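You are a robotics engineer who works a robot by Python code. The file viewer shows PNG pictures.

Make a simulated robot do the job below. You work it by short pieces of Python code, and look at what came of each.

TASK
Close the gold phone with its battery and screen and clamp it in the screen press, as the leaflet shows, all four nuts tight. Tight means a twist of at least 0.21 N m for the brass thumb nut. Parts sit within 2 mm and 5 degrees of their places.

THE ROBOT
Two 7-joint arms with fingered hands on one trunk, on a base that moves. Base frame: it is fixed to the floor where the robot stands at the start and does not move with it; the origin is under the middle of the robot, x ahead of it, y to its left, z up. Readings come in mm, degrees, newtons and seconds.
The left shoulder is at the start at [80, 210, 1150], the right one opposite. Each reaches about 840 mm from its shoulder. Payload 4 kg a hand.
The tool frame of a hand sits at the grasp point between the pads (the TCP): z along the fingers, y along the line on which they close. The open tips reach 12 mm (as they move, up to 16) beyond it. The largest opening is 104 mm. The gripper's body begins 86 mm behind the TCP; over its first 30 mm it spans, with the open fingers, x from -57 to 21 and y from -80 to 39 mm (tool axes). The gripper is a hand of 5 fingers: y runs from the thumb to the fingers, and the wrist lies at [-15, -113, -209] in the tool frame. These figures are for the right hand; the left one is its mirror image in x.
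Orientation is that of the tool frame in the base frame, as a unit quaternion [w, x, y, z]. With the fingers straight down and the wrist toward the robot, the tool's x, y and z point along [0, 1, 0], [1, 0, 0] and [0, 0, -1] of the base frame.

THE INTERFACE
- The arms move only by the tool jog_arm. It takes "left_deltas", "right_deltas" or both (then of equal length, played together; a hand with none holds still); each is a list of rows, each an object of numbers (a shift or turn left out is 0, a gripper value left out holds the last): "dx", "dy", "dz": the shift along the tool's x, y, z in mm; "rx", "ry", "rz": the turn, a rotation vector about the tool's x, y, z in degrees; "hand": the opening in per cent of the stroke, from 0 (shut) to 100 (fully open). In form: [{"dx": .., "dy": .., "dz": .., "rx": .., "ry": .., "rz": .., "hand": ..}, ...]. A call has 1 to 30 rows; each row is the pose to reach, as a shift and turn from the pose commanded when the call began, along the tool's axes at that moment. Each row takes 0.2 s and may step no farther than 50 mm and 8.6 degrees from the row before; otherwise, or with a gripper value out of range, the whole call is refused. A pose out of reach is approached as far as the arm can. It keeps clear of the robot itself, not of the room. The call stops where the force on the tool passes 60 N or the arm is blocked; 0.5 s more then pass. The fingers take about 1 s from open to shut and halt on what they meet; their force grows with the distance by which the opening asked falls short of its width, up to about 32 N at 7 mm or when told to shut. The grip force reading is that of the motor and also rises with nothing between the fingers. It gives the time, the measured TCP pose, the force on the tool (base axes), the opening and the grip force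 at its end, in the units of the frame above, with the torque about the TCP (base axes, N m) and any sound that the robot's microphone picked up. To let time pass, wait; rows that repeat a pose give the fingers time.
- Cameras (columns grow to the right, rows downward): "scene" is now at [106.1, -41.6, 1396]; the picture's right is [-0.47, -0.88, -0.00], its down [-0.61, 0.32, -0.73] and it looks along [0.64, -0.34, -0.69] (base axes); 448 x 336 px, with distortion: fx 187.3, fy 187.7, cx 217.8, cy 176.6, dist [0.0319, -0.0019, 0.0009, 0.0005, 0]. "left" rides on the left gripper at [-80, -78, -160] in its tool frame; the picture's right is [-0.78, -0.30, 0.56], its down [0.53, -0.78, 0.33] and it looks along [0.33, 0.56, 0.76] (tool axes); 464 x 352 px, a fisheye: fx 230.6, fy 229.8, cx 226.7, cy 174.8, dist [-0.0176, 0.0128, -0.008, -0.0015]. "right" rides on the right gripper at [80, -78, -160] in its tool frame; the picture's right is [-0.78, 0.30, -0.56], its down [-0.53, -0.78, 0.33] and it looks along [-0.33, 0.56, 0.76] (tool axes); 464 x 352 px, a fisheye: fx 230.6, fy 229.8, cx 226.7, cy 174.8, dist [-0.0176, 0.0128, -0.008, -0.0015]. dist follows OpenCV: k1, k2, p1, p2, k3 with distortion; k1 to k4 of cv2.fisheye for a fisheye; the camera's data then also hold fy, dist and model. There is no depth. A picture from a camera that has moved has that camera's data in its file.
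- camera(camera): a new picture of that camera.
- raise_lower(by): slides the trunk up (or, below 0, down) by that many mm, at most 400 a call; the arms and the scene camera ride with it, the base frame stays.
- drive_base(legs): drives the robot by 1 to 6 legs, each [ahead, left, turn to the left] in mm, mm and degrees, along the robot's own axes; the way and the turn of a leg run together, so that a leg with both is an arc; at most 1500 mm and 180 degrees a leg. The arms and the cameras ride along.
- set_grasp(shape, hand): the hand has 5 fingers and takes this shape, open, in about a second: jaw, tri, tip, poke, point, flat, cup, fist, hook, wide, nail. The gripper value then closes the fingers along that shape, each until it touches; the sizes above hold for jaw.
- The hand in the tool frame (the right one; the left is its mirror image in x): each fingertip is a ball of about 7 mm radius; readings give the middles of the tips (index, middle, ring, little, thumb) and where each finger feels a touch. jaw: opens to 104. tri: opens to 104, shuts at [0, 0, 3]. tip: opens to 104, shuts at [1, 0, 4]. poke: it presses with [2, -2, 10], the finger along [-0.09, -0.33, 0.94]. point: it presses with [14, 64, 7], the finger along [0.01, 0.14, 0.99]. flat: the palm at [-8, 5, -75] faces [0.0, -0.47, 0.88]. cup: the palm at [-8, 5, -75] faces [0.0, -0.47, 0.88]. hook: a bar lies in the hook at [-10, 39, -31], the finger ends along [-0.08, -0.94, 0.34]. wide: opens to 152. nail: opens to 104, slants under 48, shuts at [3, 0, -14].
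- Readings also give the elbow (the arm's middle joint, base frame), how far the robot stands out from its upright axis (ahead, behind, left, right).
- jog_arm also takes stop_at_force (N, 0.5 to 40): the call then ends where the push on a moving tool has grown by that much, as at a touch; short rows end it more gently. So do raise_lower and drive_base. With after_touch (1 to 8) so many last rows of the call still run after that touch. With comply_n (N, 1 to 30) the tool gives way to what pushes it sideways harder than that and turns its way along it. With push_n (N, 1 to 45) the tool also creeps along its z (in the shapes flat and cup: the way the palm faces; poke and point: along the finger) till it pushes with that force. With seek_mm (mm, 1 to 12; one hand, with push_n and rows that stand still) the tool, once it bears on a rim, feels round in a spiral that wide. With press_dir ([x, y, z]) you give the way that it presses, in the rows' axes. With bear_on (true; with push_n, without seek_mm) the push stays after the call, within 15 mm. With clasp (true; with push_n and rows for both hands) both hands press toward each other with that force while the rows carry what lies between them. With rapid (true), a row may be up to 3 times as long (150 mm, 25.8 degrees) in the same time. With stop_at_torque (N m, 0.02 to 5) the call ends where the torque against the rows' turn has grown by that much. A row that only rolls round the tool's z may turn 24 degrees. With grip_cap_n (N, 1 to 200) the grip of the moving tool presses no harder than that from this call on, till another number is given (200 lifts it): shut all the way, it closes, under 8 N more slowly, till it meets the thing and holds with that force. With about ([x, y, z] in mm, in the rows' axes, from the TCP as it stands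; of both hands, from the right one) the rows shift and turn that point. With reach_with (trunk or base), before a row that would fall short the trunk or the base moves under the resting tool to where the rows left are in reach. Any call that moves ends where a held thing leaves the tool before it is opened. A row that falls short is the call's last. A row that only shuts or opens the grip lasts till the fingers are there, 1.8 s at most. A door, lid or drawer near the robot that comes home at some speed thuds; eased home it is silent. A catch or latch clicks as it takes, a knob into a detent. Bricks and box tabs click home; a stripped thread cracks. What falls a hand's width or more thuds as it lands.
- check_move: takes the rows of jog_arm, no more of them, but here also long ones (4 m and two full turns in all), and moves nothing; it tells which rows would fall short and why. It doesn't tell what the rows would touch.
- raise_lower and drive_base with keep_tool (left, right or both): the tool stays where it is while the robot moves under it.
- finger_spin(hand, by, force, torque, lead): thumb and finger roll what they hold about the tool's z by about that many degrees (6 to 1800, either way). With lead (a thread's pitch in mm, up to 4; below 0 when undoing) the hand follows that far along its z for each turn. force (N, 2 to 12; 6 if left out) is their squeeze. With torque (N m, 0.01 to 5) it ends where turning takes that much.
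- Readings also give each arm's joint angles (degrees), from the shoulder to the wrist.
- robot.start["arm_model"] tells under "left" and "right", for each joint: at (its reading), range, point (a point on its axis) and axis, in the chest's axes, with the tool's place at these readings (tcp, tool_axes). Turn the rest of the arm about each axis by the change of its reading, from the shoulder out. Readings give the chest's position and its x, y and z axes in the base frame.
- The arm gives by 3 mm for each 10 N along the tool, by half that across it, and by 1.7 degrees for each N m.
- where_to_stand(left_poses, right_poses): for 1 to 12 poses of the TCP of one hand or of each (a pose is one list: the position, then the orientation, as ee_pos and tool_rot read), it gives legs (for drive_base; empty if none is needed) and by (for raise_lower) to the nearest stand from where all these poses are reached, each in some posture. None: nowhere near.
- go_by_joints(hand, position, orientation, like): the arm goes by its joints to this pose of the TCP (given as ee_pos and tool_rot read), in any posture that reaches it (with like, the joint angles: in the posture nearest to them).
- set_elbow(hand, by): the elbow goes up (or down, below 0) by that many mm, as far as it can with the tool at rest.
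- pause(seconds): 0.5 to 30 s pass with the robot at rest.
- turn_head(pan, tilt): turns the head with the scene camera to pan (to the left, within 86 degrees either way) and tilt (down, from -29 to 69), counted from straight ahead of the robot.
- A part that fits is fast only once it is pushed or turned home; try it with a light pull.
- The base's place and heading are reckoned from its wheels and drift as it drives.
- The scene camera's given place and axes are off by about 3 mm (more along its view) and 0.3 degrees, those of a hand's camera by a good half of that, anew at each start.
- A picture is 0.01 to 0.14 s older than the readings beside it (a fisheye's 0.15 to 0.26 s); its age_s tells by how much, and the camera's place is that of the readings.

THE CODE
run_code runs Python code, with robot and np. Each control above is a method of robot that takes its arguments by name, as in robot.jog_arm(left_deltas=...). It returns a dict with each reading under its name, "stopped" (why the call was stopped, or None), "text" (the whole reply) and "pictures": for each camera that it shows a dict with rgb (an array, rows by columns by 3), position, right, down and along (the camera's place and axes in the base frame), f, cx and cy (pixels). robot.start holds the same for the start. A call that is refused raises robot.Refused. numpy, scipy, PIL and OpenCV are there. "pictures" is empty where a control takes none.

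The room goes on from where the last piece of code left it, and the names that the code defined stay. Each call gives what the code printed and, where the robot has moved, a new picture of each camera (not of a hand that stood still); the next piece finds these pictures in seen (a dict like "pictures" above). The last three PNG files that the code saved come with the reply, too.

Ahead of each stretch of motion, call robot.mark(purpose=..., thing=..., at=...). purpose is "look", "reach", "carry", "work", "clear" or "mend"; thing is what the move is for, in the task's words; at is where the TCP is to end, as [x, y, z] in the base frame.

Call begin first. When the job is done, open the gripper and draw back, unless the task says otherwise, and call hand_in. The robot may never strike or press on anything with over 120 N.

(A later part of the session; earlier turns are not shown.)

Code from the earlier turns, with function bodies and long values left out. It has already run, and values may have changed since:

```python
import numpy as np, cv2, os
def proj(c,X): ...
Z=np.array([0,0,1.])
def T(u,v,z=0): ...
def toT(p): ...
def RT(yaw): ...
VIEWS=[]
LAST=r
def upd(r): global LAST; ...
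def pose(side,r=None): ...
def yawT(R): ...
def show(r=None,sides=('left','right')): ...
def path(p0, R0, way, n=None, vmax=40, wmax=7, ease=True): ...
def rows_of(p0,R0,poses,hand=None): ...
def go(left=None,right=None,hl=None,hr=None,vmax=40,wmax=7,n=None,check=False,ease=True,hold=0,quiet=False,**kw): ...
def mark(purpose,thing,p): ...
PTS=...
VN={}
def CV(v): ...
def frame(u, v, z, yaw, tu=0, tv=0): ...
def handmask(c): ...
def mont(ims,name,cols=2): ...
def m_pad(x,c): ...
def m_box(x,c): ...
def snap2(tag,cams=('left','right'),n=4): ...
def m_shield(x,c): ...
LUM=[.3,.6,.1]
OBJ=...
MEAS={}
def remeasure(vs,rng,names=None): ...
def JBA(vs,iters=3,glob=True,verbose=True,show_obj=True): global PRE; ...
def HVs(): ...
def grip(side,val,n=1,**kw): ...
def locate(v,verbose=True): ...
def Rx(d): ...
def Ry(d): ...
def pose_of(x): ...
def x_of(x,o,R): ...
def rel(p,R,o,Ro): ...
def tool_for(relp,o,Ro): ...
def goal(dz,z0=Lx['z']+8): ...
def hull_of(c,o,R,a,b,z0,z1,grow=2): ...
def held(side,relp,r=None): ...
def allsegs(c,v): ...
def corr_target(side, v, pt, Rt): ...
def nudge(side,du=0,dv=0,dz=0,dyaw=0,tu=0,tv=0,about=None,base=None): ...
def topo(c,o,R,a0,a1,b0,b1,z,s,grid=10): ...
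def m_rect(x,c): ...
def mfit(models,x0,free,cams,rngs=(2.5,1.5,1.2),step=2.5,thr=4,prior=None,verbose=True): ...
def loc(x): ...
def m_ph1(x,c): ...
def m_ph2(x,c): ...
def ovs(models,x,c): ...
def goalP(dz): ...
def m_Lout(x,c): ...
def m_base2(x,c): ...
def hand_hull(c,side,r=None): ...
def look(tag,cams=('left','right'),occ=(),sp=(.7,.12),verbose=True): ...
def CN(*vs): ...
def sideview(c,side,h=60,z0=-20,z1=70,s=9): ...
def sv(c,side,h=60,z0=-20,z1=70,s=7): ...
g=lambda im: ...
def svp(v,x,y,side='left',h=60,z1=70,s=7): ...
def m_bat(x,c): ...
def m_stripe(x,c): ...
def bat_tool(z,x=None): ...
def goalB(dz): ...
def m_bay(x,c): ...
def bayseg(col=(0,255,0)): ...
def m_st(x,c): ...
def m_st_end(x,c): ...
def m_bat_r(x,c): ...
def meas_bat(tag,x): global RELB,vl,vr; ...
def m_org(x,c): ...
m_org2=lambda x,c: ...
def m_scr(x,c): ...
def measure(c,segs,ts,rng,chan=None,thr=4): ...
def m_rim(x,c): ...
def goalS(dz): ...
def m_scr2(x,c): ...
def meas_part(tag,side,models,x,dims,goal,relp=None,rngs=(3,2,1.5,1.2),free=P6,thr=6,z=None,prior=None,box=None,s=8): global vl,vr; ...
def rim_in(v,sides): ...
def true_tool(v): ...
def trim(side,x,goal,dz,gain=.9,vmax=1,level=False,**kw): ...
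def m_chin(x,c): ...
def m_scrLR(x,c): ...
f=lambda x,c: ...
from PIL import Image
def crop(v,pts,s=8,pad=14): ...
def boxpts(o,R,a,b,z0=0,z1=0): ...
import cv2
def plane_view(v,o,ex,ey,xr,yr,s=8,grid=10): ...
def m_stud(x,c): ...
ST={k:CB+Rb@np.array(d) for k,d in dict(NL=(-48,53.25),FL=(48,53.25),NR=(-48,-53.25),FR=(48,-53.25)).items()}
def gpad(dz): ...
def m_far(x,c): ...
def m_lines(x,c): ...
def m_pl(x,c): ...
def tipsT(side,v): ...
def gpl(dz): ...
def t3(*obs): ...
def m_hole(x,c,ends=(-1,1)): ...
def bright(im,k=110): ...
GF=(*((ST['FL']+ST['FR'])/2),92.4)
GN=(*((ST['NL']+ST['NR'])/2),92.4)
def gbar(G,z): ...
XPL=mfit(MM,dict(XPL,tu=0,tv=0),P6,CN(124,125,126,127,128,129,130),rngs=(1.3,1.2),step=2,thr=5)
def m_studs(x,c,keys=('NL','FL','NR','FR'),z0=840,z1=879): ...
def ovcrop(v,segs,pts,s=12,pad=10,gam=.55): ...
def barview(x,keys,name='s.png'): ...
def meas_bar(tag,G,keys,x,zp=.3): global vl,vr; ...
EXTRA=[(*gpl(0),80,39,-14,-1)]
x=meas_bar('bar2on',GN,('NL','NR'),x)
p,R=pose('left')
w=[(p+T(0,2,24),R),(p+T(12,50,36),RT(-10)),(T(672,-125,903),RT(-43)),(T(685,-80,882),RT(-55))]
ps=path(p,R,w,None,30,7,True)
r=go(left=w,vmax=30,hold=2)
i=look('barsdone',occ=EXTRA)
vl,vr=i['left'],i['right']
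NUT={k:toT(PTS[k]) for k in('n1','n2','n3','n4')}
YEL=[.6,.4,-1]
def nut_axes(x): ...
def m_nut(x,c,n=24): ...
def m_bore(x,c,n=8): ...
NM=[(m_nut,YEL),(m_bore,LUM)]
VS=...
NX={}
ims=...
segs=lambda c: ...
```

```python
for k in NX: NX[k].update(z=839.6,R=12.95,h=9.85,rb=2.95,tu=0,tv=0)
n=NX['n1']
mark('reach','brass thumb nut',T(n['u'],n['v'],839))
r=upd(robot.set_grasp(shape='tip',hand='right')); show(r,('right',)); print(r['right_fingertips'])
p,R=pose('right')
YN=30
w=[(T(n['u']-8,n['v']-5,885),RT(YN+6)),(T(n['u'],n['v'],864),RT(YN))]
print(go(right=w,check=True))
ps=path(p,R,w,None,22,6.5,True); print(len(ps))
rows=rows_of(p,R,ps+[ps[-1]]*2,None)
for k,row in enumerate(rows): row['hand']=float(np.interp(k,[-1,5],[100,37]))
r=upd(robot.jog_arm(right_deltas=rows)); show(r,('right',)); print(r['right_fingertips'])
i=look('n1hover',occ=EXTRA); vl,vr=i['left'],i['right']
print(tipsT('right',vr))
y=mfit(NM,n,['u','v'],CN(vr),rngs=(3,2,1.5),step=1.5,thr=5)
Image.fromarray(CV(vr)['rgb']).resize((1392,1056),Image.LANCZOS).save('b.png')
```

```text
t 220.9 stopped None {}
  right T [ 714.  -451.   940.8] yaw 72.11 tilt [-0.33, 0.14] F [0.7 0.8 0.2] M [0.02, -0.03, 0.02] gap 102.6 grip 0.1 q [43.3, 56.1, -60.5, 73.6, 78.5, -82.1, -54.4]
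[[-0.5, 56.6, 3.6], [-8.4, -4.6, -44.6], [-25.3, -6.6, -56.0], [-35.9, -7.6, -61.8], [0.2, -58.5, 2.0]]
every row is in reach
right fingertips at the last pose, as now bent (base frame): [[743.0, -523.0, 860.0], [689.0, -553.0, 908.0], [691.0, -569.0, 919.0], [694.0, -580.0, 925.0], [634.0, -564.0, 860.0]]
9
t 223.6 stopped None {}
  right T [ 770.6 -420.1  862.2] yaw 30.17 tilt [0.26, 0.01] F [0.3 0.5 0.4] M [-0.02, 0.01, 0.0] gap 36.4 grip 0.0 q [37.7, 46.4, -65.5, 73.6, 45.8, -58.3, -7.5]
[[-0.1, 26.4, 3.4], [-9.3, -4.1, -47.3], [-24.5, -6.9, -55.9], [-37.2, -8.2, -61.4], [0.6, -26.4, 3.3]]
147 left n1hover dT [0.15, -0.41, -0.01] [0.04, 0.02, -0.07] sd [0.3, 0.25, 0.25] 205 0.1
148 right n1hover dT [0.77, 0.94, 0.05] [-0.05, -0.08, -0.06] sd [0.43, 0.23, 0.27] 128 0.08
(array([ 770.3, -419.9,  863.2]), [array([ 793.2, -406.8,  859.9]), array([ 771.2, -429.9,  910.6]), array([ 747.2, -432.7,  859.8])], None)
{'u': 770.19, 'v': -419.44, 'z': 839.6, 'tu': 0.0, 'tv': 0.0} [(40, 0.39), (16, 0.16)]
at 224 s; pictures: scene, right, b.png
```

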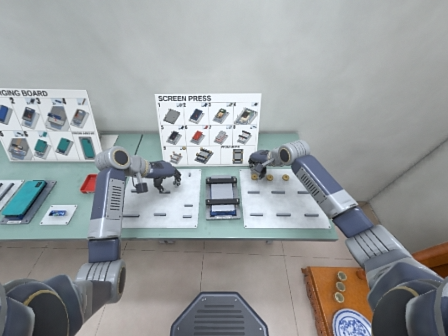

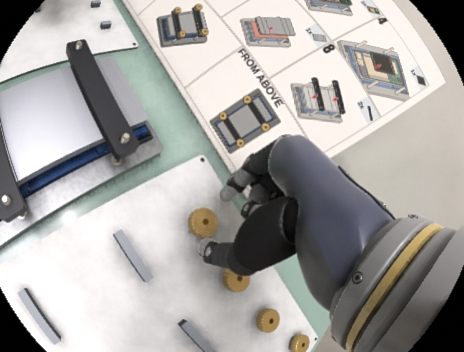

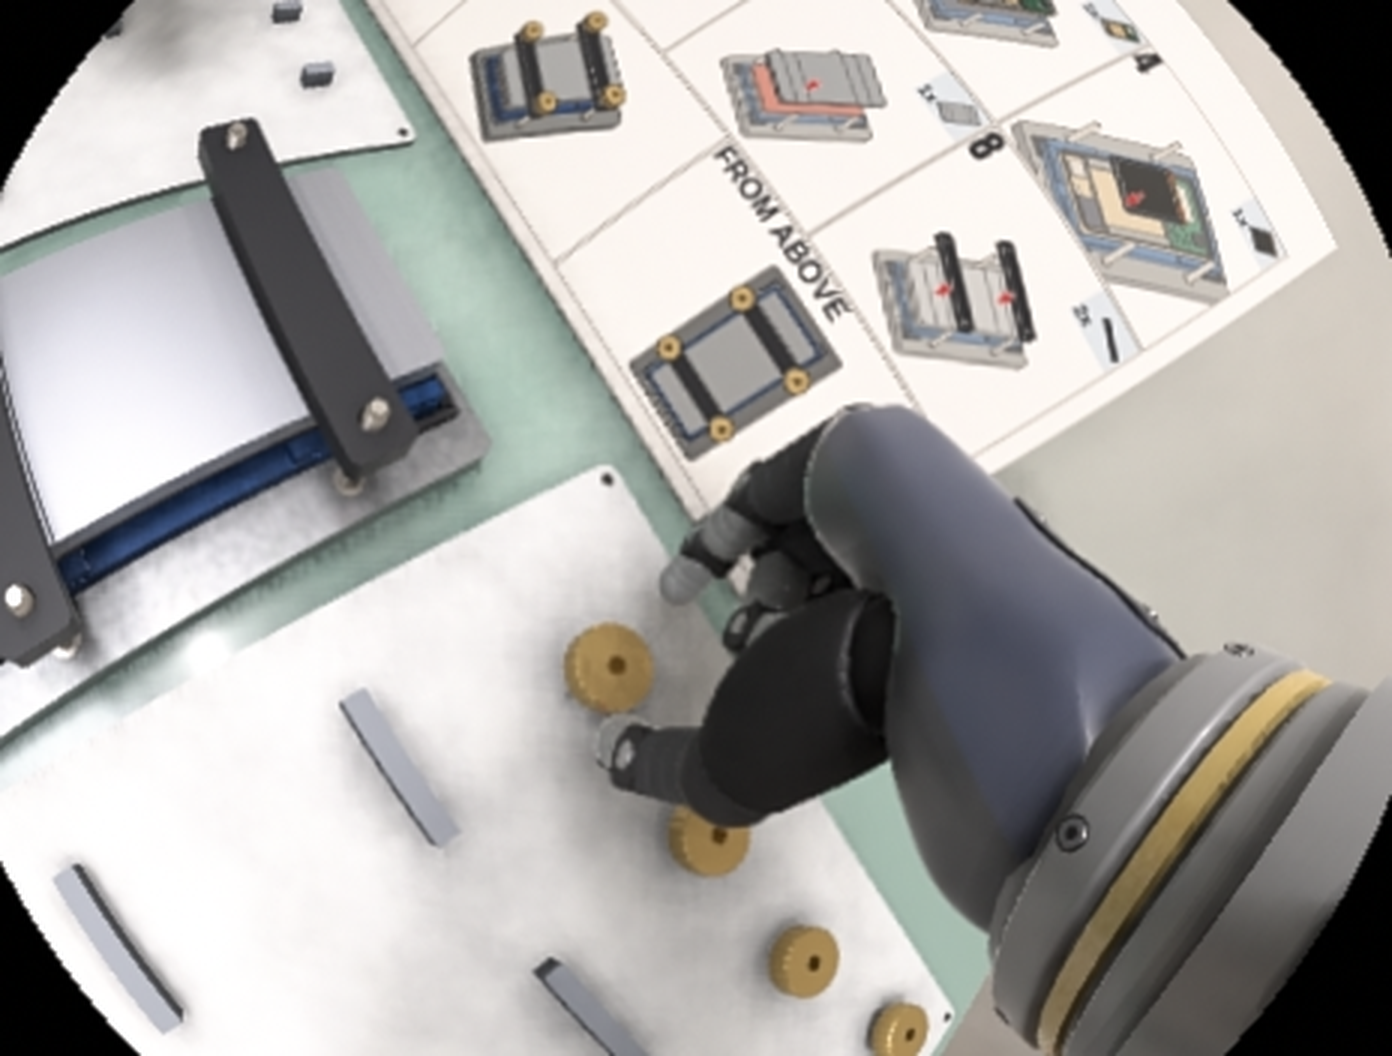

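```python
def tipsN(v):
    p,R=true_tool(v); t=[toT(p+R@np.array(t)) for t in np.array(LAST['right_fingertips'])[[0,4]]]
    print('  tool',toT(p),'tips',t,'mid',np.round((t[0]+t[1])/2,1),LAST.get('right_touch'))
pt,Rt=corr_target('right',vr,T(y['u'],y['v'],838.6),RT(YN))
r=go(right=[(pt+T(0,0,10),Rt),(pt,Rt)],vmax=7,hold=2,stop_at_force=6)
i=look('n1down',cams=('right',),occ=EXTRA); vr=i['right']; tipsN(vr)
y=mfit(NM,y,['u','v'],CN(vr),rngs=(2,1.5),step=1.5,thr=5)
Image.fromarray(ovcrop(vr,m_nut(y,CV(vr))+m_bore(y,0),[T(y['u'],y['v'],835)],s=12,pad=38,gam=.8)).save('s.png')
```

```text
t 225.4 stopped None {}
  right T [ 770.1 -419.2  837.8] yaw 29.85 tilt [-0.1, 0.05] F [-0.6  0.8  0.7] M [0.03, 0.02, -0.01] gap 36.5 grip 0.2 q [36.8, 44.7, -65.7, 70.4, 45.2, -55.4, -8.9]
149 right n1down dT [0.59, 0.87, 0.49] [0.01, -0.06, -0.07] sd [0.47, 0.27, 0.45] 109 0.06
  tool [ 770.  -419.5  838.5] tips [array([ 792.9, -406.5,  835.1]), array([ 746.8, -432.1,  835.3])] mid [ 769.8 -419.3  835.2] None
{'u': 769.61, 'v': -419.47, 'z': 839.6, 'tu': 0.0, 'tv': 0.0} [(33, 0.56), (16, 0.19)]
at 225 s; pictures: scene, right, s.png
```

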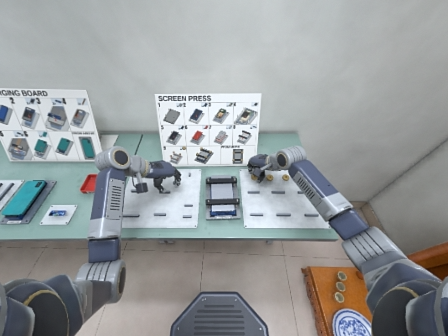

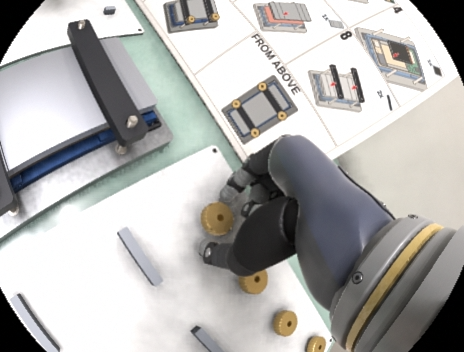

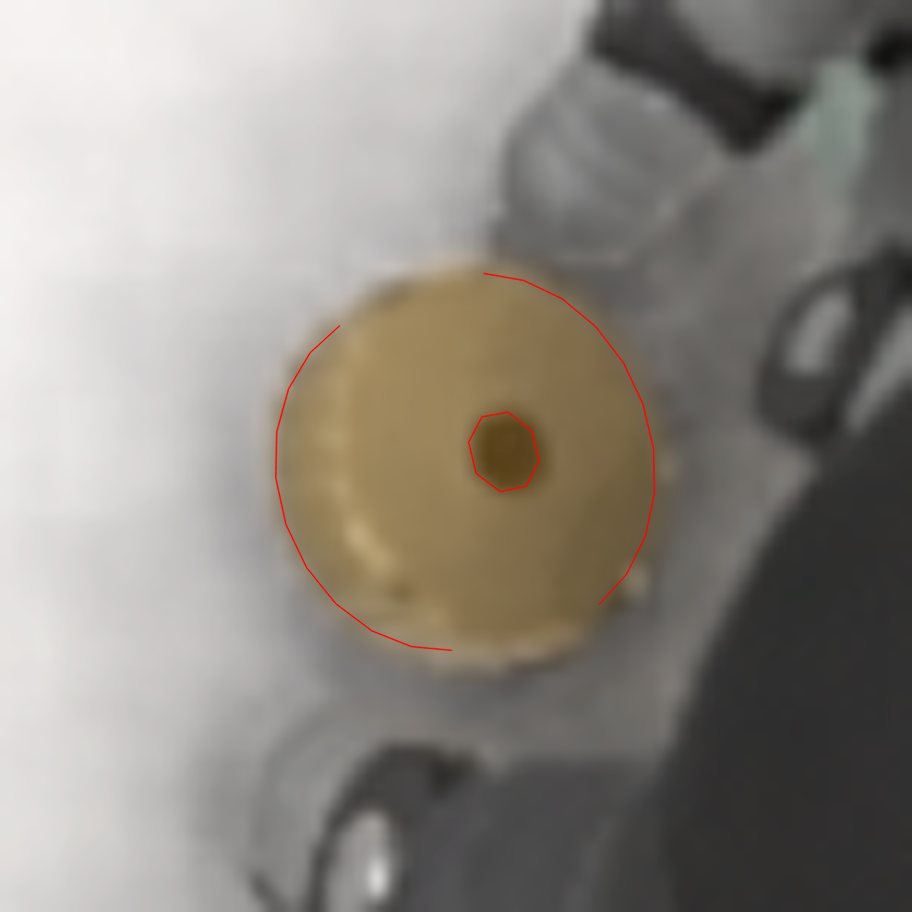

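```python
y2=mfit(NM,y,['u','v','R','h','rb'],CN(vr),rngs=(2,1.5),step=1.2,thr=5)
y3=mfit(NM,y,['u','v','z','R','h','rb'],CN(vr,148,146,143,141,139,133),rngs=(2,1.5),step=1.2,thr=5)
NP={k:y2[k] for k in ('R','h','rb')}; y=y2
r=upd(robot.jog_arm(right_deltas=[{'hand':29},{'hand':24},{'hand':5}],grip_cap_n=10)); show(r,('right',)); print(r['right_fingertips'],r.get('right_touch'))
i=look('n1grip',cams=('right',),occ=EXTRA); vr=i['right']; tipsN(vr)
y=mfit(NM,y,['u','v'],CN(vr),rngs=(2,1.5),step=1.2,thr=5)
yt=mfit(NM,y,['u','v','tu','tv'],CN(vr),rngs=(2,1.5),step=1.2,thr=5)
relp=rel(*true_tool(vr),*nut_axes(y)); print(relp)
Image.fromarray(ovcrop(vr,m_nut(y,CV(vr))+m_bore(y,0),[T(y['u'],y['v'],835)],s=12,pad=38,gam=.8)).save('s.png')
```

```text
{'u': 769.83, 'v': -419.73, 'z': 839.6, 'R': 13.52, 'h': 9.94, 'rb': 3.15, 'tu': 0.0, 'tv': 0.0} [(46, 0.1), (16, 0.13)]
{'u': 769.9, 'v': -419.29, 'z': 839.9, 'R': 13.19, 'h': 9.6, 'rb': 3.01, 'tu': 0.0, 'tv': 0.0} [(44, 0.36), (16, 0.38), (43, 0.19), (16, 0.13), (40, 0.19), (16, 0.08), (40, 0.11), (16, 0.16), (40, 0.15), (16, 0.06), (40, 0.11), (16, 0.1), (33, 0.07), (16, 0.18)]
t 227.1 stopped None {}
  right T [ 770.1 -419.3  837.8] yaw 29.85 tilt [-0.1, 0.05] F [-0.3  0.1  0.7] M [0.02, 0.01, -0.02] gap 24.9 grip 10.2 q [36.8, 44.7, -65.7, 70.4, 45.2, -55.4, -8.9]
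[[1.4, 17.2, 4.1], [-9.3, -3.7, -51.6], [-24.6, -6.1, -59.8], [-35.6, -8.3, -66.2], [-0.4, -20.0, 1.4]] [[0.9, 12.5, 4.1], None, None, None, [0.6, -14.2, 3.0]]
150 right n1grip dT [0.61, 1.01, 0.44] [0.01, -0.06, -0.06] sd [0.47, 0.27, 0.45] 110 0.08
  tool [ 770.  -419.5  838.5] tips [array([ 784.2, -409.7,  834.3]), array([ 752.9, -429.7,  837.2])] mid [ 768.6 -419.7  835.8] [[0.9, 12.5, 4.1], None, None, None, [0.6, -14.2, 3.0]]
{'u': 769.66, 'v': -419.81, 'z': 839.6, 'tu': 0.0, 'tv': 0.0} [(39, 0.12), (16, 0.14)]
{'u': 769.84, 'v': -419.73, 'z': 839.6, 'tu': -1.6, 'tv': 2.52} [(39, 0.06), (16, 0.16)]
(array([-0.1, -0.5, -1.1]), array([[-0.5,  0.9, -0. ],
       [ 0.9,  0.5, -0. ],
       [-0. , -0. , -1. ]]))
at 227 s; pictures: scene, right, s.png
```

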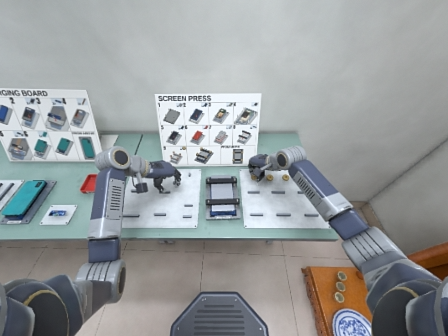

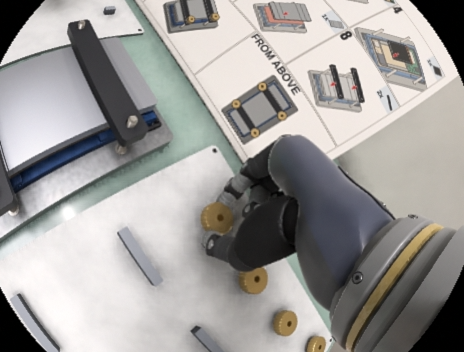

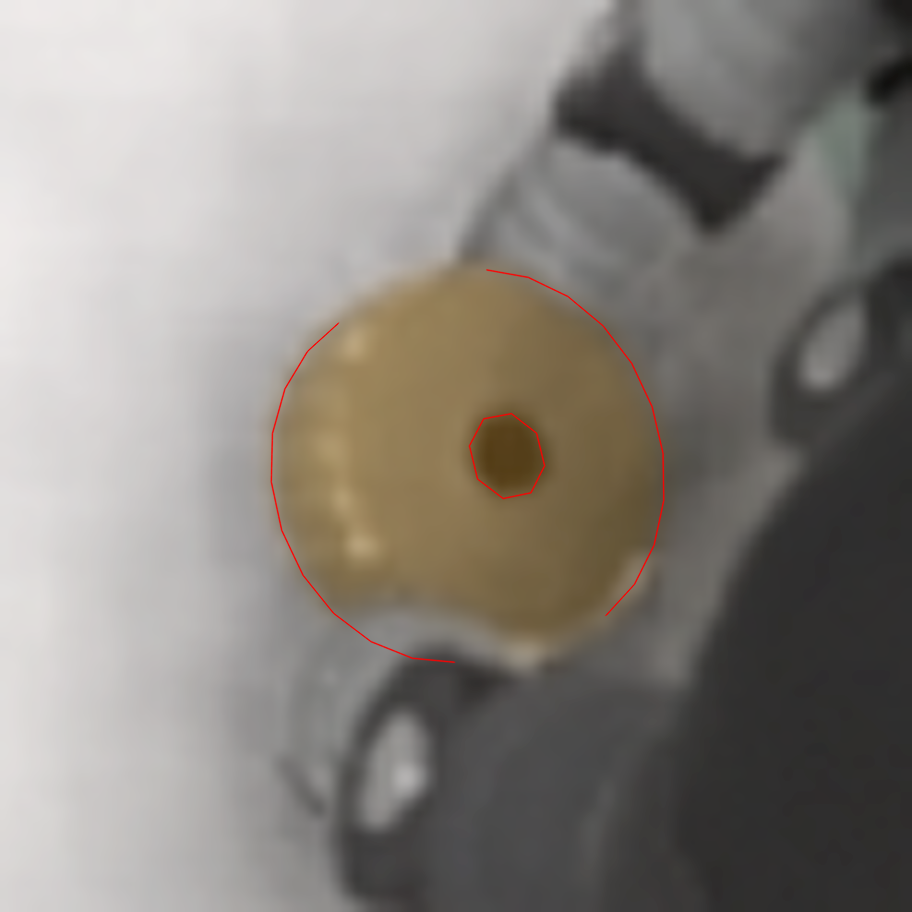

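```python
def nut_carry(key,relp,ztop=899.6,vmax=22,off=(0,0)):
    p,R=pose('right'); t2=tool_for(relp,T(ST[key][0]+off[0],ST[key][1]+off[1],ztop),nut_axes(dict(u=0,v=0,z=0))[1])
    d=toT(t2[0]-p); d[2]=0; L=np.linalg.norm(d); e=T(*d)/L
    a=p+e*min(45,.4*L); a[2]=902; b=t2[0]-e*min(30,.3*L); b[2]=t2[0][2]+7
    w=[(p+Z*16,R),(a,R),(b,t2[1]),(t2[0]+Z*3.5,t2[1]),t2]
    ps=[(p+Z*z,R) for z in (1.5,5)]+path(p+Z*5,R,w,None,vmax,7,True)
    print(np.round([toT(a[0]) for a in ps],0).tolist())
    mark('carry','brass thumb nut',T(*ST[key],892))
    r=upd(robot.jog_arm(right_deltas=rows_of(p,R,ps+[ps[-1]]*3,None))); show(r,('right',)); return r
def meas_nut(tag,key,y,relp=None,zs=.25,ts=1.5,free=('u','v','z','tu','tv')):
    global vl,vr
    if relp is None: relp=rel(*true_tool(vr),*nut_axes(y))
    o,Ro=held('right',relp)
    i=look(tag,occ=EXTRA+[(o,Ro,17,17,-16,2)]); vl,vr=i['left'],i['right']
    p,R=true_tool(vr); o=toT(p+R@relp[0]); ax=toT(R@relp[1][:,2])
    x0=dict(y,u=o[0],v=o[1],z=o[2],tu=-np.degrees(ax[1]),tv=np.degrees(ax[0]))
    x=mfit(NM,x0,list(free),CN(vr,vl),rngs=(2.5,1.5,1.2),step=1.2,thr=5,prior=dict(z=(x0['z'],zs*2.5),tu=(x0['tu'],ts*2.5),tv=(x0['tv'],ts*2.5)))
    o,Rn=nut_axes(x); b=toT(o-Rn[:,2]*14.6)
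    print('  by tool',{k:round(float(x0[k]),2) for k in free},'bottom',np.round(b,2).tolist(),'err',np.round(b[:2]-ST[key],2).tolist(),'touch',LAST.get('right_touch'))
    mont([ovcrop(v,m_nut(x,CV(v))+m_bore(x,0)+m_studs(0,CV(v),(key,),873,880),[o,T(*ST[key],873)],s=s,pad=pd_,gam=.8) for v,s,pd_ in ((vl,16,20),(vr,11,30))],'s.png')
    return x
print(toT(np.array([1.,2,3.33])))
r=nut_carry('FR',relp)
y=meas_nut('n1over','FR',y,relp)
```

```text
[0.7 2.1 3.3]
[[770.0, -419.0, 839.0], [770.0, -419.0, 843.0], [770.0, -419.0, 849.0], [767.0, -413.0, 862.0], [762.0, -402.0, 877.0], [756.0, -391.0, 892.0], [750.0, -378.0, 903.0], [742.0, -361.0, 905.0], [734.0, -344.0, 904.0], [728.0, -332.0, 902.0], [727.0, -330.0, 898.0]]
t 230.1 stopped None {}
  right T [ 726.9 -329.9  897.9] yaw 29.85 tilt [-0.1, 0.05] F [-0.9  0.1 -1.1] M [0.01, 0.03, 0.0] gap 24.1 grip 10.2 q [29.8, 45.3, -66.6, 86.0, 35.1, -67.2, 11.3]
151 left n1over dT [0.29, -0.43, -0.07] [0.05, 0.03, -0.07] sd [0.3, 0.26, 0.25] 199 0.08
152 right n1over dT [0.13, 0.51, 1.76] [-0.03, -0.24, 0.0] sd [0.36, 0.28, 0.23] 120 0.09
{'u': 724.74, 'v': -329.22, 'z': 900.93, 'tu': -0.14, 'tv': 2.87} [(40, 0.12), (16, 0.18), (2, 0.16), 0]
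  by tool {'u': 725.22, 'v': -329.54, 'z': 900.87, 'tu': 0.11, 'tv': -0.12} bottom [724.01, -329.25, 886.35] err [-2.63, 1.34] touch [[1.3, 12.9, 4.1], None, None, None, [-0.1, -14.2, 3.1]]
at 230 s; pictures: scene, right, s.png
```

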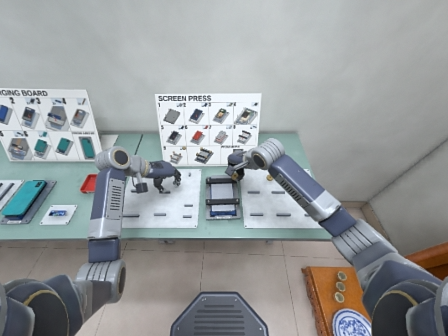

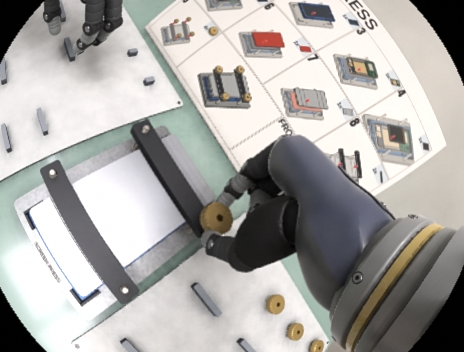

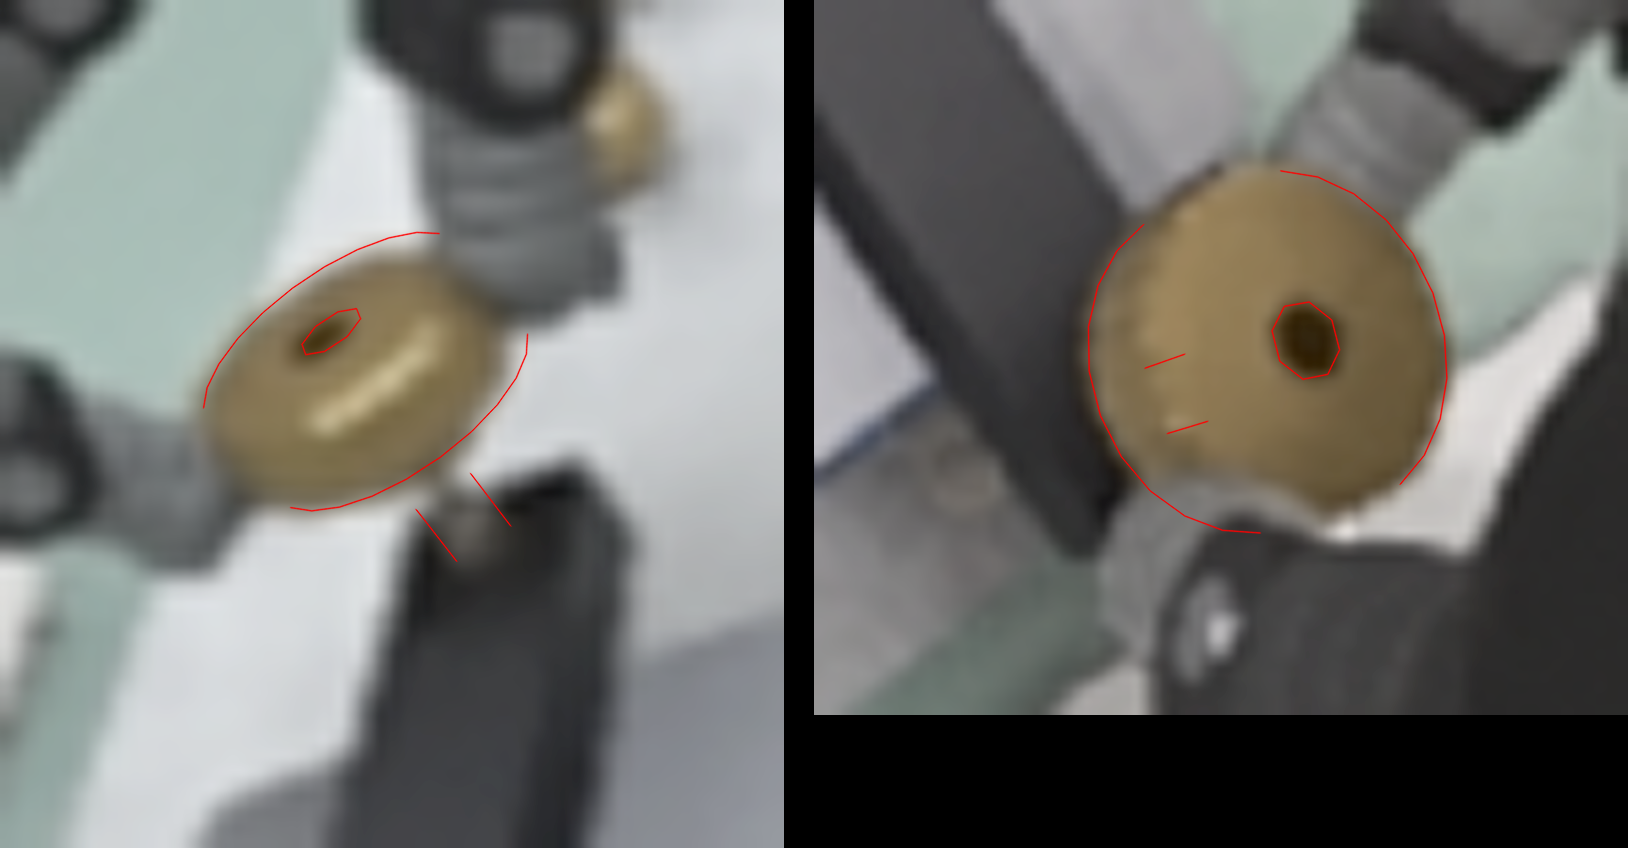

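```python
BARS={}
for nm,G in (('barF',GF),('barN',GN)):
    xb=dict(x); xb.update(u=G[0],v=G[1],z=873.2,yaw=92.4,tu=0,tv=0)
    xb=mfit([(m_box,LUM)],xb,['u','v','z','yaw','b','h'],CN(145,146,147,148,149,150),rngs=(2,1.5,1.2),step=1.5,thr=6); BARS[nm]=xb
c=CV(152); segs=sum([o['m'](o['x'],c) for n_,o in OBJ.items() if o['v0']<=152<=o['v1']],[])+sum([m_box(b,c) for b in BARS.values()],[])
a=np.linspace(0,2*np.pi,13)
for k in ST:
    P=[T(ST[k][0]+2.3*np.cos(t),ST[k][1]+2.3*np.sin(t),880) for t in a]; segs+=list(zip(P[:-1],P[1:]))
print({k[1]:len(m[0]) for k,m in MEAS.items() if k[0]==152})
im=np.asarray(c['rgb'])[100:340,0:240]; s=6; im=cv2.resize(im,None,fx=s,fy=s,interpolation=cv2.INTER_CUBIC)
for sg in segs:
    P=sg[0]+np.linspace(0,1,20)[:,None]*(sg[1]-sg[0]); uv=(proj(c,P)-[0,100]+.5)*s-.5
    cv2.polylines(im,[np.round(uv*16).astype(np.int32)],False,(255,0,0),1,cv2.LINE_AA,4)
Image.fromarray(im).save('s.png')
```

```text
{'u': 723.21, 'v': -277.79, 'z': 874.63, 'yaw': 92.07, 'b': 9.98, 'h': 10.04, 'tu': 0.0, 'tv': 0.0} [(84, 0.11), (88, 0.18), (85, 0.11), (163, 0.28), (172, 0.18), (170, 0.15)]
{'u': 628.33, 'v': -281.14, 'z': 874.66, 'yaw': 91.81, 'b': 9.9, 'h': 11.98, 'tu': 0.0, 'tv': 0.0} [(92, 0.21), (95, 0.27), (95, 0.21), (43, 0.14), (28, 0.53), (27, 0.34)]
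{'matA': 20, 'matB': 26, 'Lout': 8, 'label': 19, 'base': 36, 'plate': 11}
at 230 s; pictures: s.png
```

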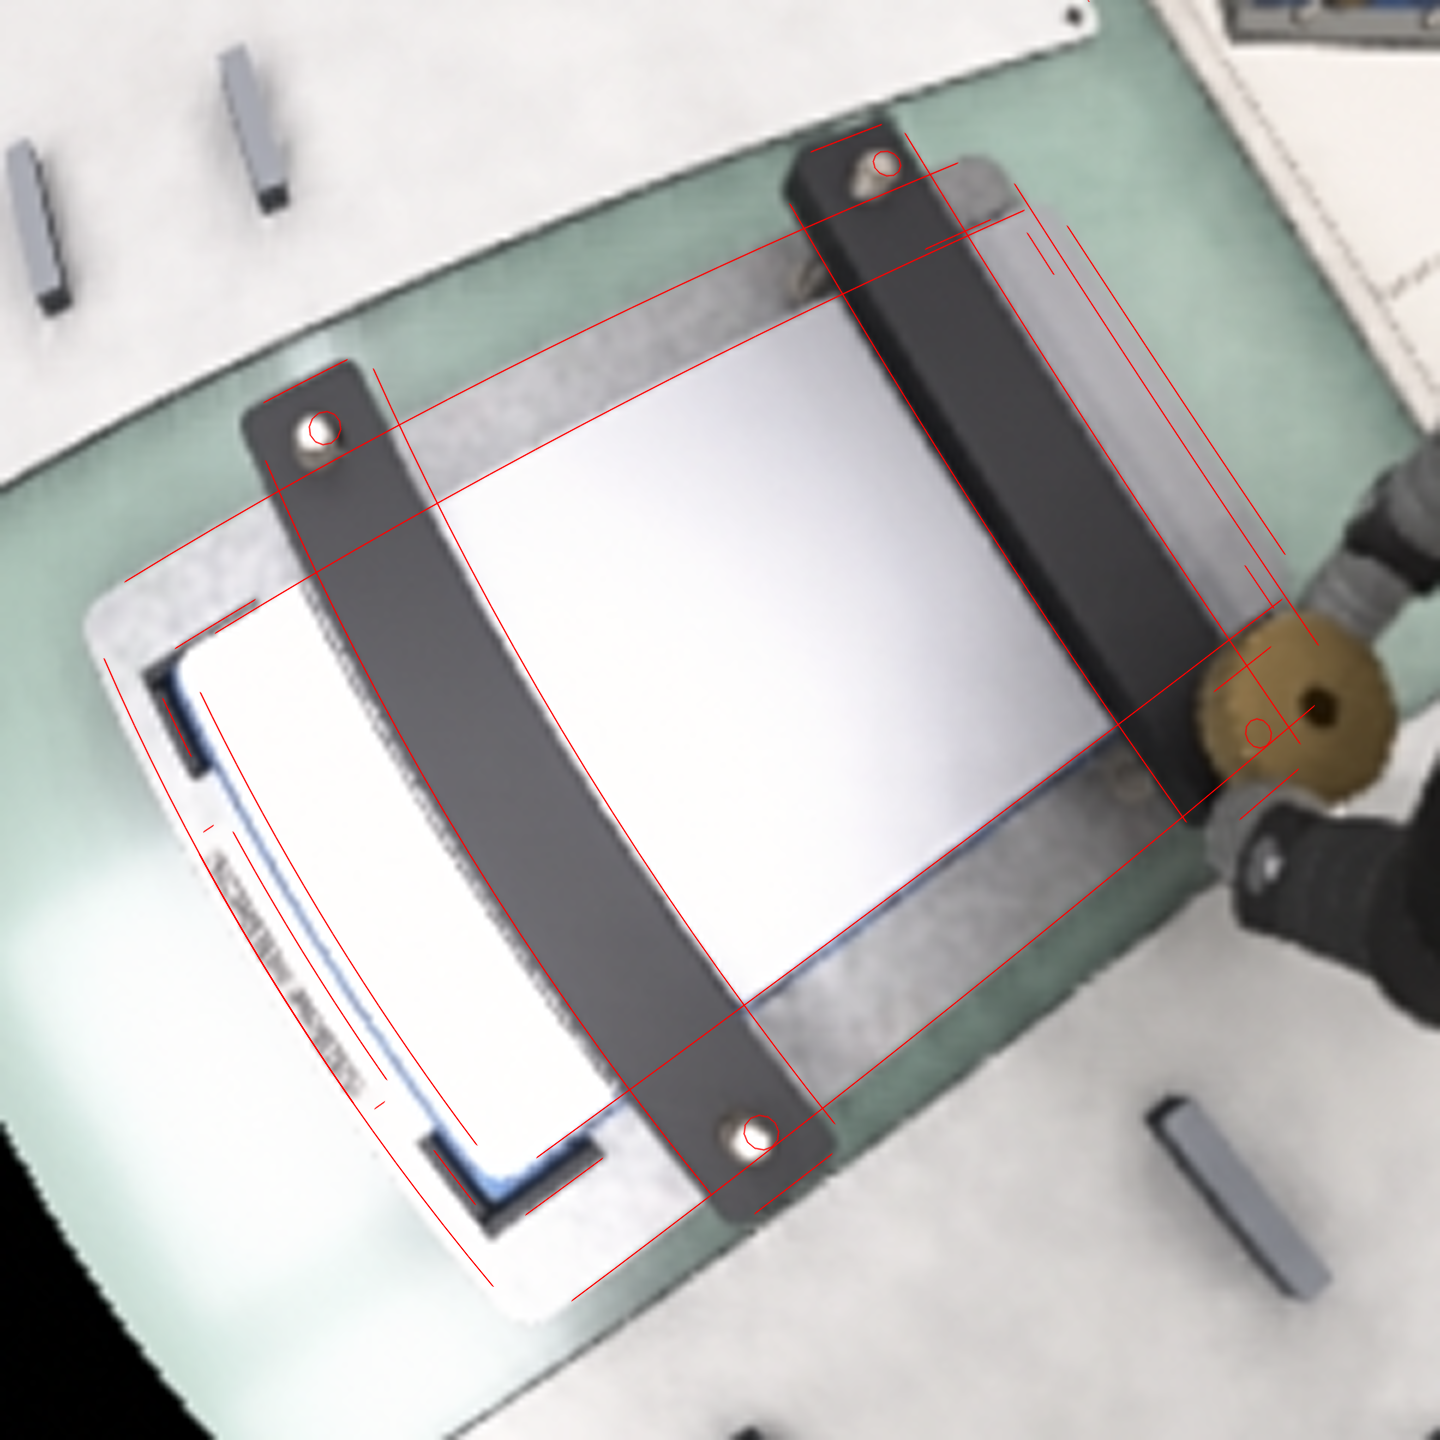

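```python
_handmask0=handmask
def handmask(c):
    m=_handmask0(c)
    if c.get('nosat',True):
        sat=(np.asarray(c['rgb']).min(2)>=251).astype(np.uint8)
        sat=cv2.dilate(cv2.erode(sat,np.ones((3,3),np.uint8)),np.ones((9,9),np.uint8)); m|=sat
    return m
def m_studend(x,c):
    out=[]
    for k in x['keys']:
        o=T(ST[k][0],ST[k][1],0); d=o-c['position']; d[2]=0; d/=np.linalg.norm(d); n=np.cross(Z,d)
        out+=[(o+s*3*n+Z*874,o+s*3*n+Z*879.2) for s in(-1,1)]
        P=[o+2.65*(np.cos(t)*d+np.sin(t)*n)+Z*879.7 for t in np.radians([-75,-25,25,75])]
        out+=list(zip(P[:-1],P[1:]))
    return out
for n_ in ('label',): OBJ[n_]['v1']=144
def vis_bar(x,c): return m_box(x,c)
for nm,G in (('barF',GF),('barN',GN)):
    BARS[nm].update(u=G[0]-.2,v=G[1],z=873.3,yaw=92.3,b=10,h=9.8)
    OBJ[nm]=dict(m=vis_bar,x=BARS[nm],f=[],ch=LUM,v0=10**6,v1=10**6,step=3,thr=8)
OBJ['studs']=dict(m=m_studend,x=dict(keys=('NL','FL','NR','FR')),f=[],ch=LUM,v0=145,v1=10**6,step=1.5,thr=8)
def occs(v,parts):
    c=CV(v); VIEWS[v]['extra']=[hull_of(c,*a) for a in parts]+VIEWS[v]['xh']
def locate2(v,occ=(),verbose=True):
    # landmarks lower down are hidden by those above; each layer gets its own mask
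    for rng in (2.5,1.3,1.2):
        occs(v,list(EXTRA)+list(occ)); remeasure([v],rng,[n for n in OBJ if n not in('barF','barN','studs')])
        occs(v,list(occ)); remeasure([v],rng,['barF','barN','studs'])
        JBA([v],glob=False,verbose=verbose and rng==1.2)
    if verbose: print('    ',{k[1]:len(m[0]) for k,m in MEAS.items() if k[0]==v})
for v in range(145,153):
    VN[v]=np.zeros(6); locate2(v,[(T(725,-329,901),np.eye(3),18,18,-16,2)] if v>150 else [])
for nm in BARS:
    BARS[nm].update(mfit([(m_box,LUM)],BARS[nm],['u','v','z','yaw','b','h'],CN(*range(145,153)),rngs=(2,1.5,1.2),step=1.5,thr=6))
```

```text
145 left barsdone dT [0.28, -0.09, 0.12] [0.03, 0.05, -0.07] sd [0.26, 0.23, 0.22] 218 0.11
     {'matA': 99, 'matB': 17, 'Lout': 16, 'base': 39, 'plate': 13, 'studs': 34}
146 right barsdone dT [0.86, -0.38, -0.41] [-0.07, -0.03, -0.12] sd [0.35, 0.28, 0.25] 212 0.11
     {'matA': 31, 'matB': 80, 'Lout': 14, 'base': 39, 'plate': 12, 'studs': 36}
147 left n1hover dT [0.25, -0.3, 0.13] [0.03, 0.04, -0.07] sd [0.27, 0.25, 0.22] 215 0.1
     {'matA': 103, 'matB': 8, 'Lout': 16, 'base': 39, 'plate': 15, 'studs': 34}
148 right n1hover dT [0.84, 0.91, -0.01] [-0.04, -0.08, -0.05] sd [0.3, 0.22, 0.21] 141 0.08
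     {'matA': 8, 'matB': 69, 'base': 31, 'plate': 14, 'studs': 19}
149 right n1down dT [1.25, 1.02, -0.0] [0.01, -0.04, -0.08] sd [0.29, 0.18, 0.26] 149 0.08
     {'matB': 67, 'base': 39, 'plate': 22, 'studs': 21}
150 right n1grip dT [1.2, 1.1, 0.04] [0.02, -0.04, -0.07] sd [0.29, 0.18, 0.25] 152 0.09
     {'matB': 67, 'base': 41, 'plate': 23, 'studs': 21}
151 left n1over dT [0.36, -0.28, 0.05] [0.03, 0.04, -0.07] sd [0.28, 0.27, 0.23] 204 0.1
     {'matA': 101, 'matB': 7, 'Lout': 16, 'base': 39, 'plate': 11, 'studs': 30}
152 right n1over dT [1.97, 0.56, 0.99] [-0.02, -0.11, -0.02] sd [0.29, 0.27, 0.22] 135 0.11
     {'matA': 20, 'matB': 26, 'Lout': 10, 'base': 33, 'plate': 20, 'studs': 26}
{'u': 723.54, 'v': -277.75, 'z': 874.39, 'yaw': 92.13, 'b': 10.01, 'h': 9.95, 'tu': 0.0, 'tv': 0.0} [(85, 0.11), (87, 0.17), (85, 0.1), (163, 0.09), (172, 0.08), (172, 0.08), (86, 0.12), (161, 0.11)]
{'u': 628.4, 'v': -281.16, 'z': 874.73, 'yaw': 92.08, 'b': 9.94, 'h': 12.09, 'tu': 0.0, 'tv': 0.0} [(94, 0.21), (95, 0.25), (96, 0.19), (43, 0.13), (27, 0.1), (27, 0.12), (95, 0.21), (89, 0.08)]
at 230 s; pictures: none, as the robot has not moved
```

```python
for nm in BARS: OBJ[nm]['v0']=145
def CU(*vs):
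    out=[]
    for v in vs:
        c=dict(CV(v)); c.pop('extra',None); c['nosat']=False; out.append(c)
    return out
def m_nut2(x,c):
    return m_nut(x if c['cam']=='right' else dict(x,R=x['R']-.55,h=x['h']-.1),c)
NM2=[(m_nut2,YEL),(m_bore,LUM)]
NUTS_ON={}
def nut_occ(): return [(T(*ST[k],z),np.eye(3),16,16,-16,2) for k,z in NUTS_ON.items()]
def look2(tag,cams=('left','right'),occ=(),verbose=False):
    idx=snap2(tag,cams)
    for k,v in idx.items():
        VIEWS[v]['sp']=(.8,.12); c=CV(v); h=hand_hull(c,'left' if k=='right' else 'right'); VIEWS[v]['xh']=[h] if h is not None else []
        locate2(v,list(occ)+nut_occ(),verbose)
    return idx
def fit_nut(key,x0,zs=.25,ts=1.5,free=('u','v','z','tu','tv'),views=None):
    views=views or (vl,vr)
    x=mfit(NM2,x0,list(free),CU(*views),rngs=(2.5,1.5,1.2),step=1.2,thr=5,prior={k:s for k,s in dict(z=(x0['z'],zs*2.5),tu=(x0['tu'],ts*2.5),tv=(x0['tv'],ts*2.5)).items() if k in free})
    o,Rn=nut_axes(x); b=toT(o-Rn[:,2]*14.6)
    print('  start',{k:round(float(x0[k]),2) for k in free},'bottom',np.round(b,2).tolist(),'err top',round(x['u']-ST[key][0],2),round(x['v']-ST[key][1],2),'err bottom',np.round(b[:2]-ST[key],2).tolist(),'touch',LAST.get('right_touch'))
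    mont([ovcrop(v,m_nut2(x,CV(v))+m_bore(x,0)+m_studs(0,CV(v),(key,),874,880),[o,T(*ST[key],873)],s=16 if VIEWS[v]['cam']=='left' else 11,pad=20 if VIEWS[v]['cam']=='left' else 30,gam=.8) for v in views],'s.png')
    return x
def nut_by_tool(y,relp,v):
    p,R=true_tool(v); o=toT(p+R@relp[0]); ax=toT(R@relp[1][:,2]*100)/100
    return dict(y,u=o[0],v=o[1],z=o[2],tu=-np.degrees(ax[1]),tv=np.degrees(ax[0]))
for v in (149,150,151,152): locate2(v,[(T(725,-329,901),np.eye(3),18,18,-16,2)] if v>150 else [])
y0=mfit(NM2,dict(y,u=769.7,v=-419.7,z=839.6,tu=0,tv=0),['u','v'],CU(150),rngs=(2,1.5),step=1.2,thr=5)
relp=rel(*true_tool(150),*nut_axes(y0)); print(relp[0])
y=fit_nut('FR',nut_by_tool(y,relp,vr))
```

```text
149 right n1down dT [1.29, 1.07, -0.03] [-0.0, -0.03, -0.09] sd [0.23, 0.15, 0.18] 243 0.09
     {'matB': 67, 'base': 39, 'plate': 22, 'barF': 82, 'barN': 12, 'studs': 21}
150 right n1grip dT [1.24, 1.13, 0.03] [0.01, -0.03, -0.08] sd [0.24, 0.15, 0.17] 246 0.08
     {'matB': 67, 'base': 41, 'plate': 23, 'barF': 82, 'barN': 12, 'studs': 21}
151 left n1over dT [0.34, -0.27, 0.04] [0.03, 0.04, -0.07] sd [0.26, 0.23, 0.21] 286 0.11
     {'matA': 101, 'matB': 7, 'Lout': 16, 'base': 39, 'plate': 12, 'barF': 36, 'barN': 45, 'studs': 30}
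152 right n1over dT [2.03, 0.62, 1.02] [-0.04, -0.1, -0.04] sd [0.19, 0.23, 0.16] 253 0.09
     {'matA': 20, 'matB': 26, 'Lout': 10, 'base': 33, 'plate': 27, 'barF': 67, 'barN': 43, 'studs': 27}
{'u': 769.89, 'v': -419.67, 'z': 839.6, 'tu': 0.0, 'tv': 0.0} [(39, 0.16), (16, 0.16)]
[ 0.1 -0.7 -1.6]
{'u': 725.92, 'v': -329.21, 'z': 900.47, 'tu': -0.06, 'tv': 2.75} [(40, 0.24), (14, 0.12), (39, 0.12), (16, 0.17)]
  start {'u': 726.41, 'v': -329.55, 'z': 900.36, 'tu': 0.09, 'tv': -0.01} bottom [725.22, -329.22, 885.88] err top -0.71 1.39 err bottom [-1.41, 1.37] touch [[1.3, 12.9, 4.1], None, None, None, [-0.1, -14.2, 3.1]]
at 230 s; pictures: s.png
```

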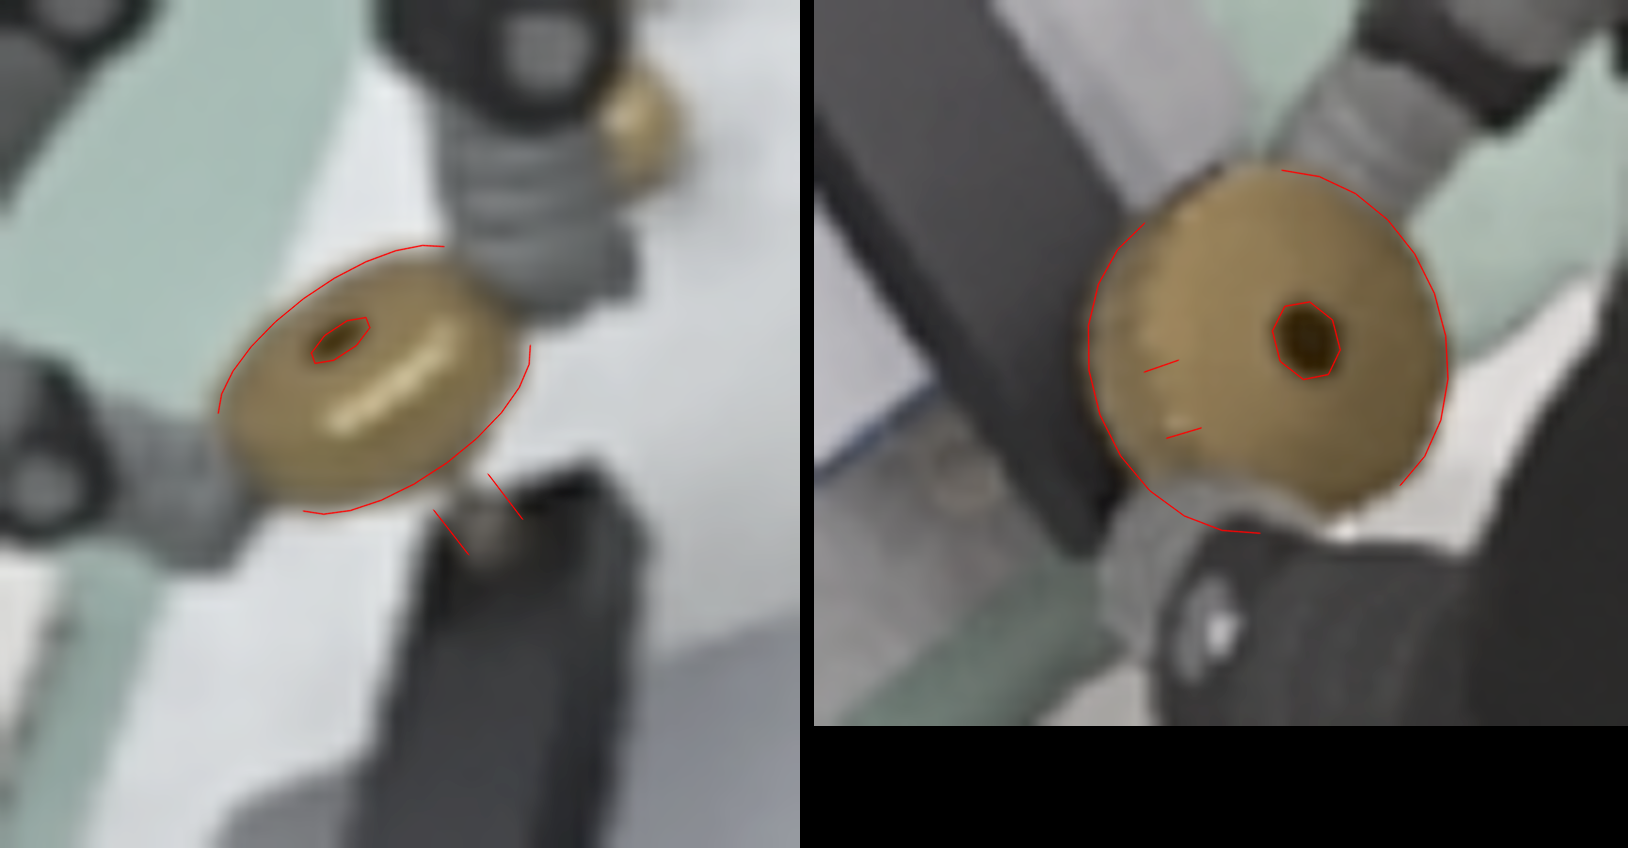

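```python
def nut_trim(y,key,zb,gain=.8,lev=.85,**kw):
    o,Rn=nut_axes(y); b=o-Rn[:,2]*14.6; bt=toT(b*10)/10
    w=[nudge('right',gain*(ST[key][0]-bt[0]),gain*(ST[key][1]-bt[1]),zb-bt[2],0,tu=-lev*y['tu'],tv=-lev*y['tv'],about=b)]
    return go(right=w,vmax=1.6,wmax=.9,hold=3,**kw)
def meas_nut(tag,key,y,relp=None,**kw):
    global vl,vr
    if relp is None: relp=rel(*true_tool(vr),*nut_axes(y))
    o,Ro=held('right',relp)
    i=look2(tag,occ=[(o,Ro,17,17,-16,2)]); vl,vr=i['left'],i['right']
    return fit_nut(key,nut_by_tool(y,relp,vr),**kw)
r=nut_trim(y,'FR',881.5)
y=meas_nut('n1low','FR',y)
```

```text
t 231.8 stopped None {}
  right T [ 728.3 -331.5  894. ] yaw 29.87 tilt [2.0, -0.06] F [ 0.1 -0.3 -0.6] M [-0.01, -0.06, -0.01] gap 24.1 grip 9.5 q [31.4, 43.9, -68.3, 87.2, 32.7, -64.9, 11.6]
{'u': 726.31, 'v': -330.18, 'z': 896.42, 'tu': 0.01, 'tv': 0.64} [(40, 0.25), (15, 0.1), (39, 0.14), (16, 0.16)]
  start {'u': 726.17, 'v': -330.12, 'z': 896.59, 'tu': -0.14, 'tv': 0.57} bottom [726.15, -330.18, 881.82] err top -0.32 0.41 err bottom [-0.49, 0.41] touch [[1.4, 12.5, 3.3], None, None, None, [-0.3, -13.8, 3.3]]
at 232 s; pictures: scene, right, s.png
```

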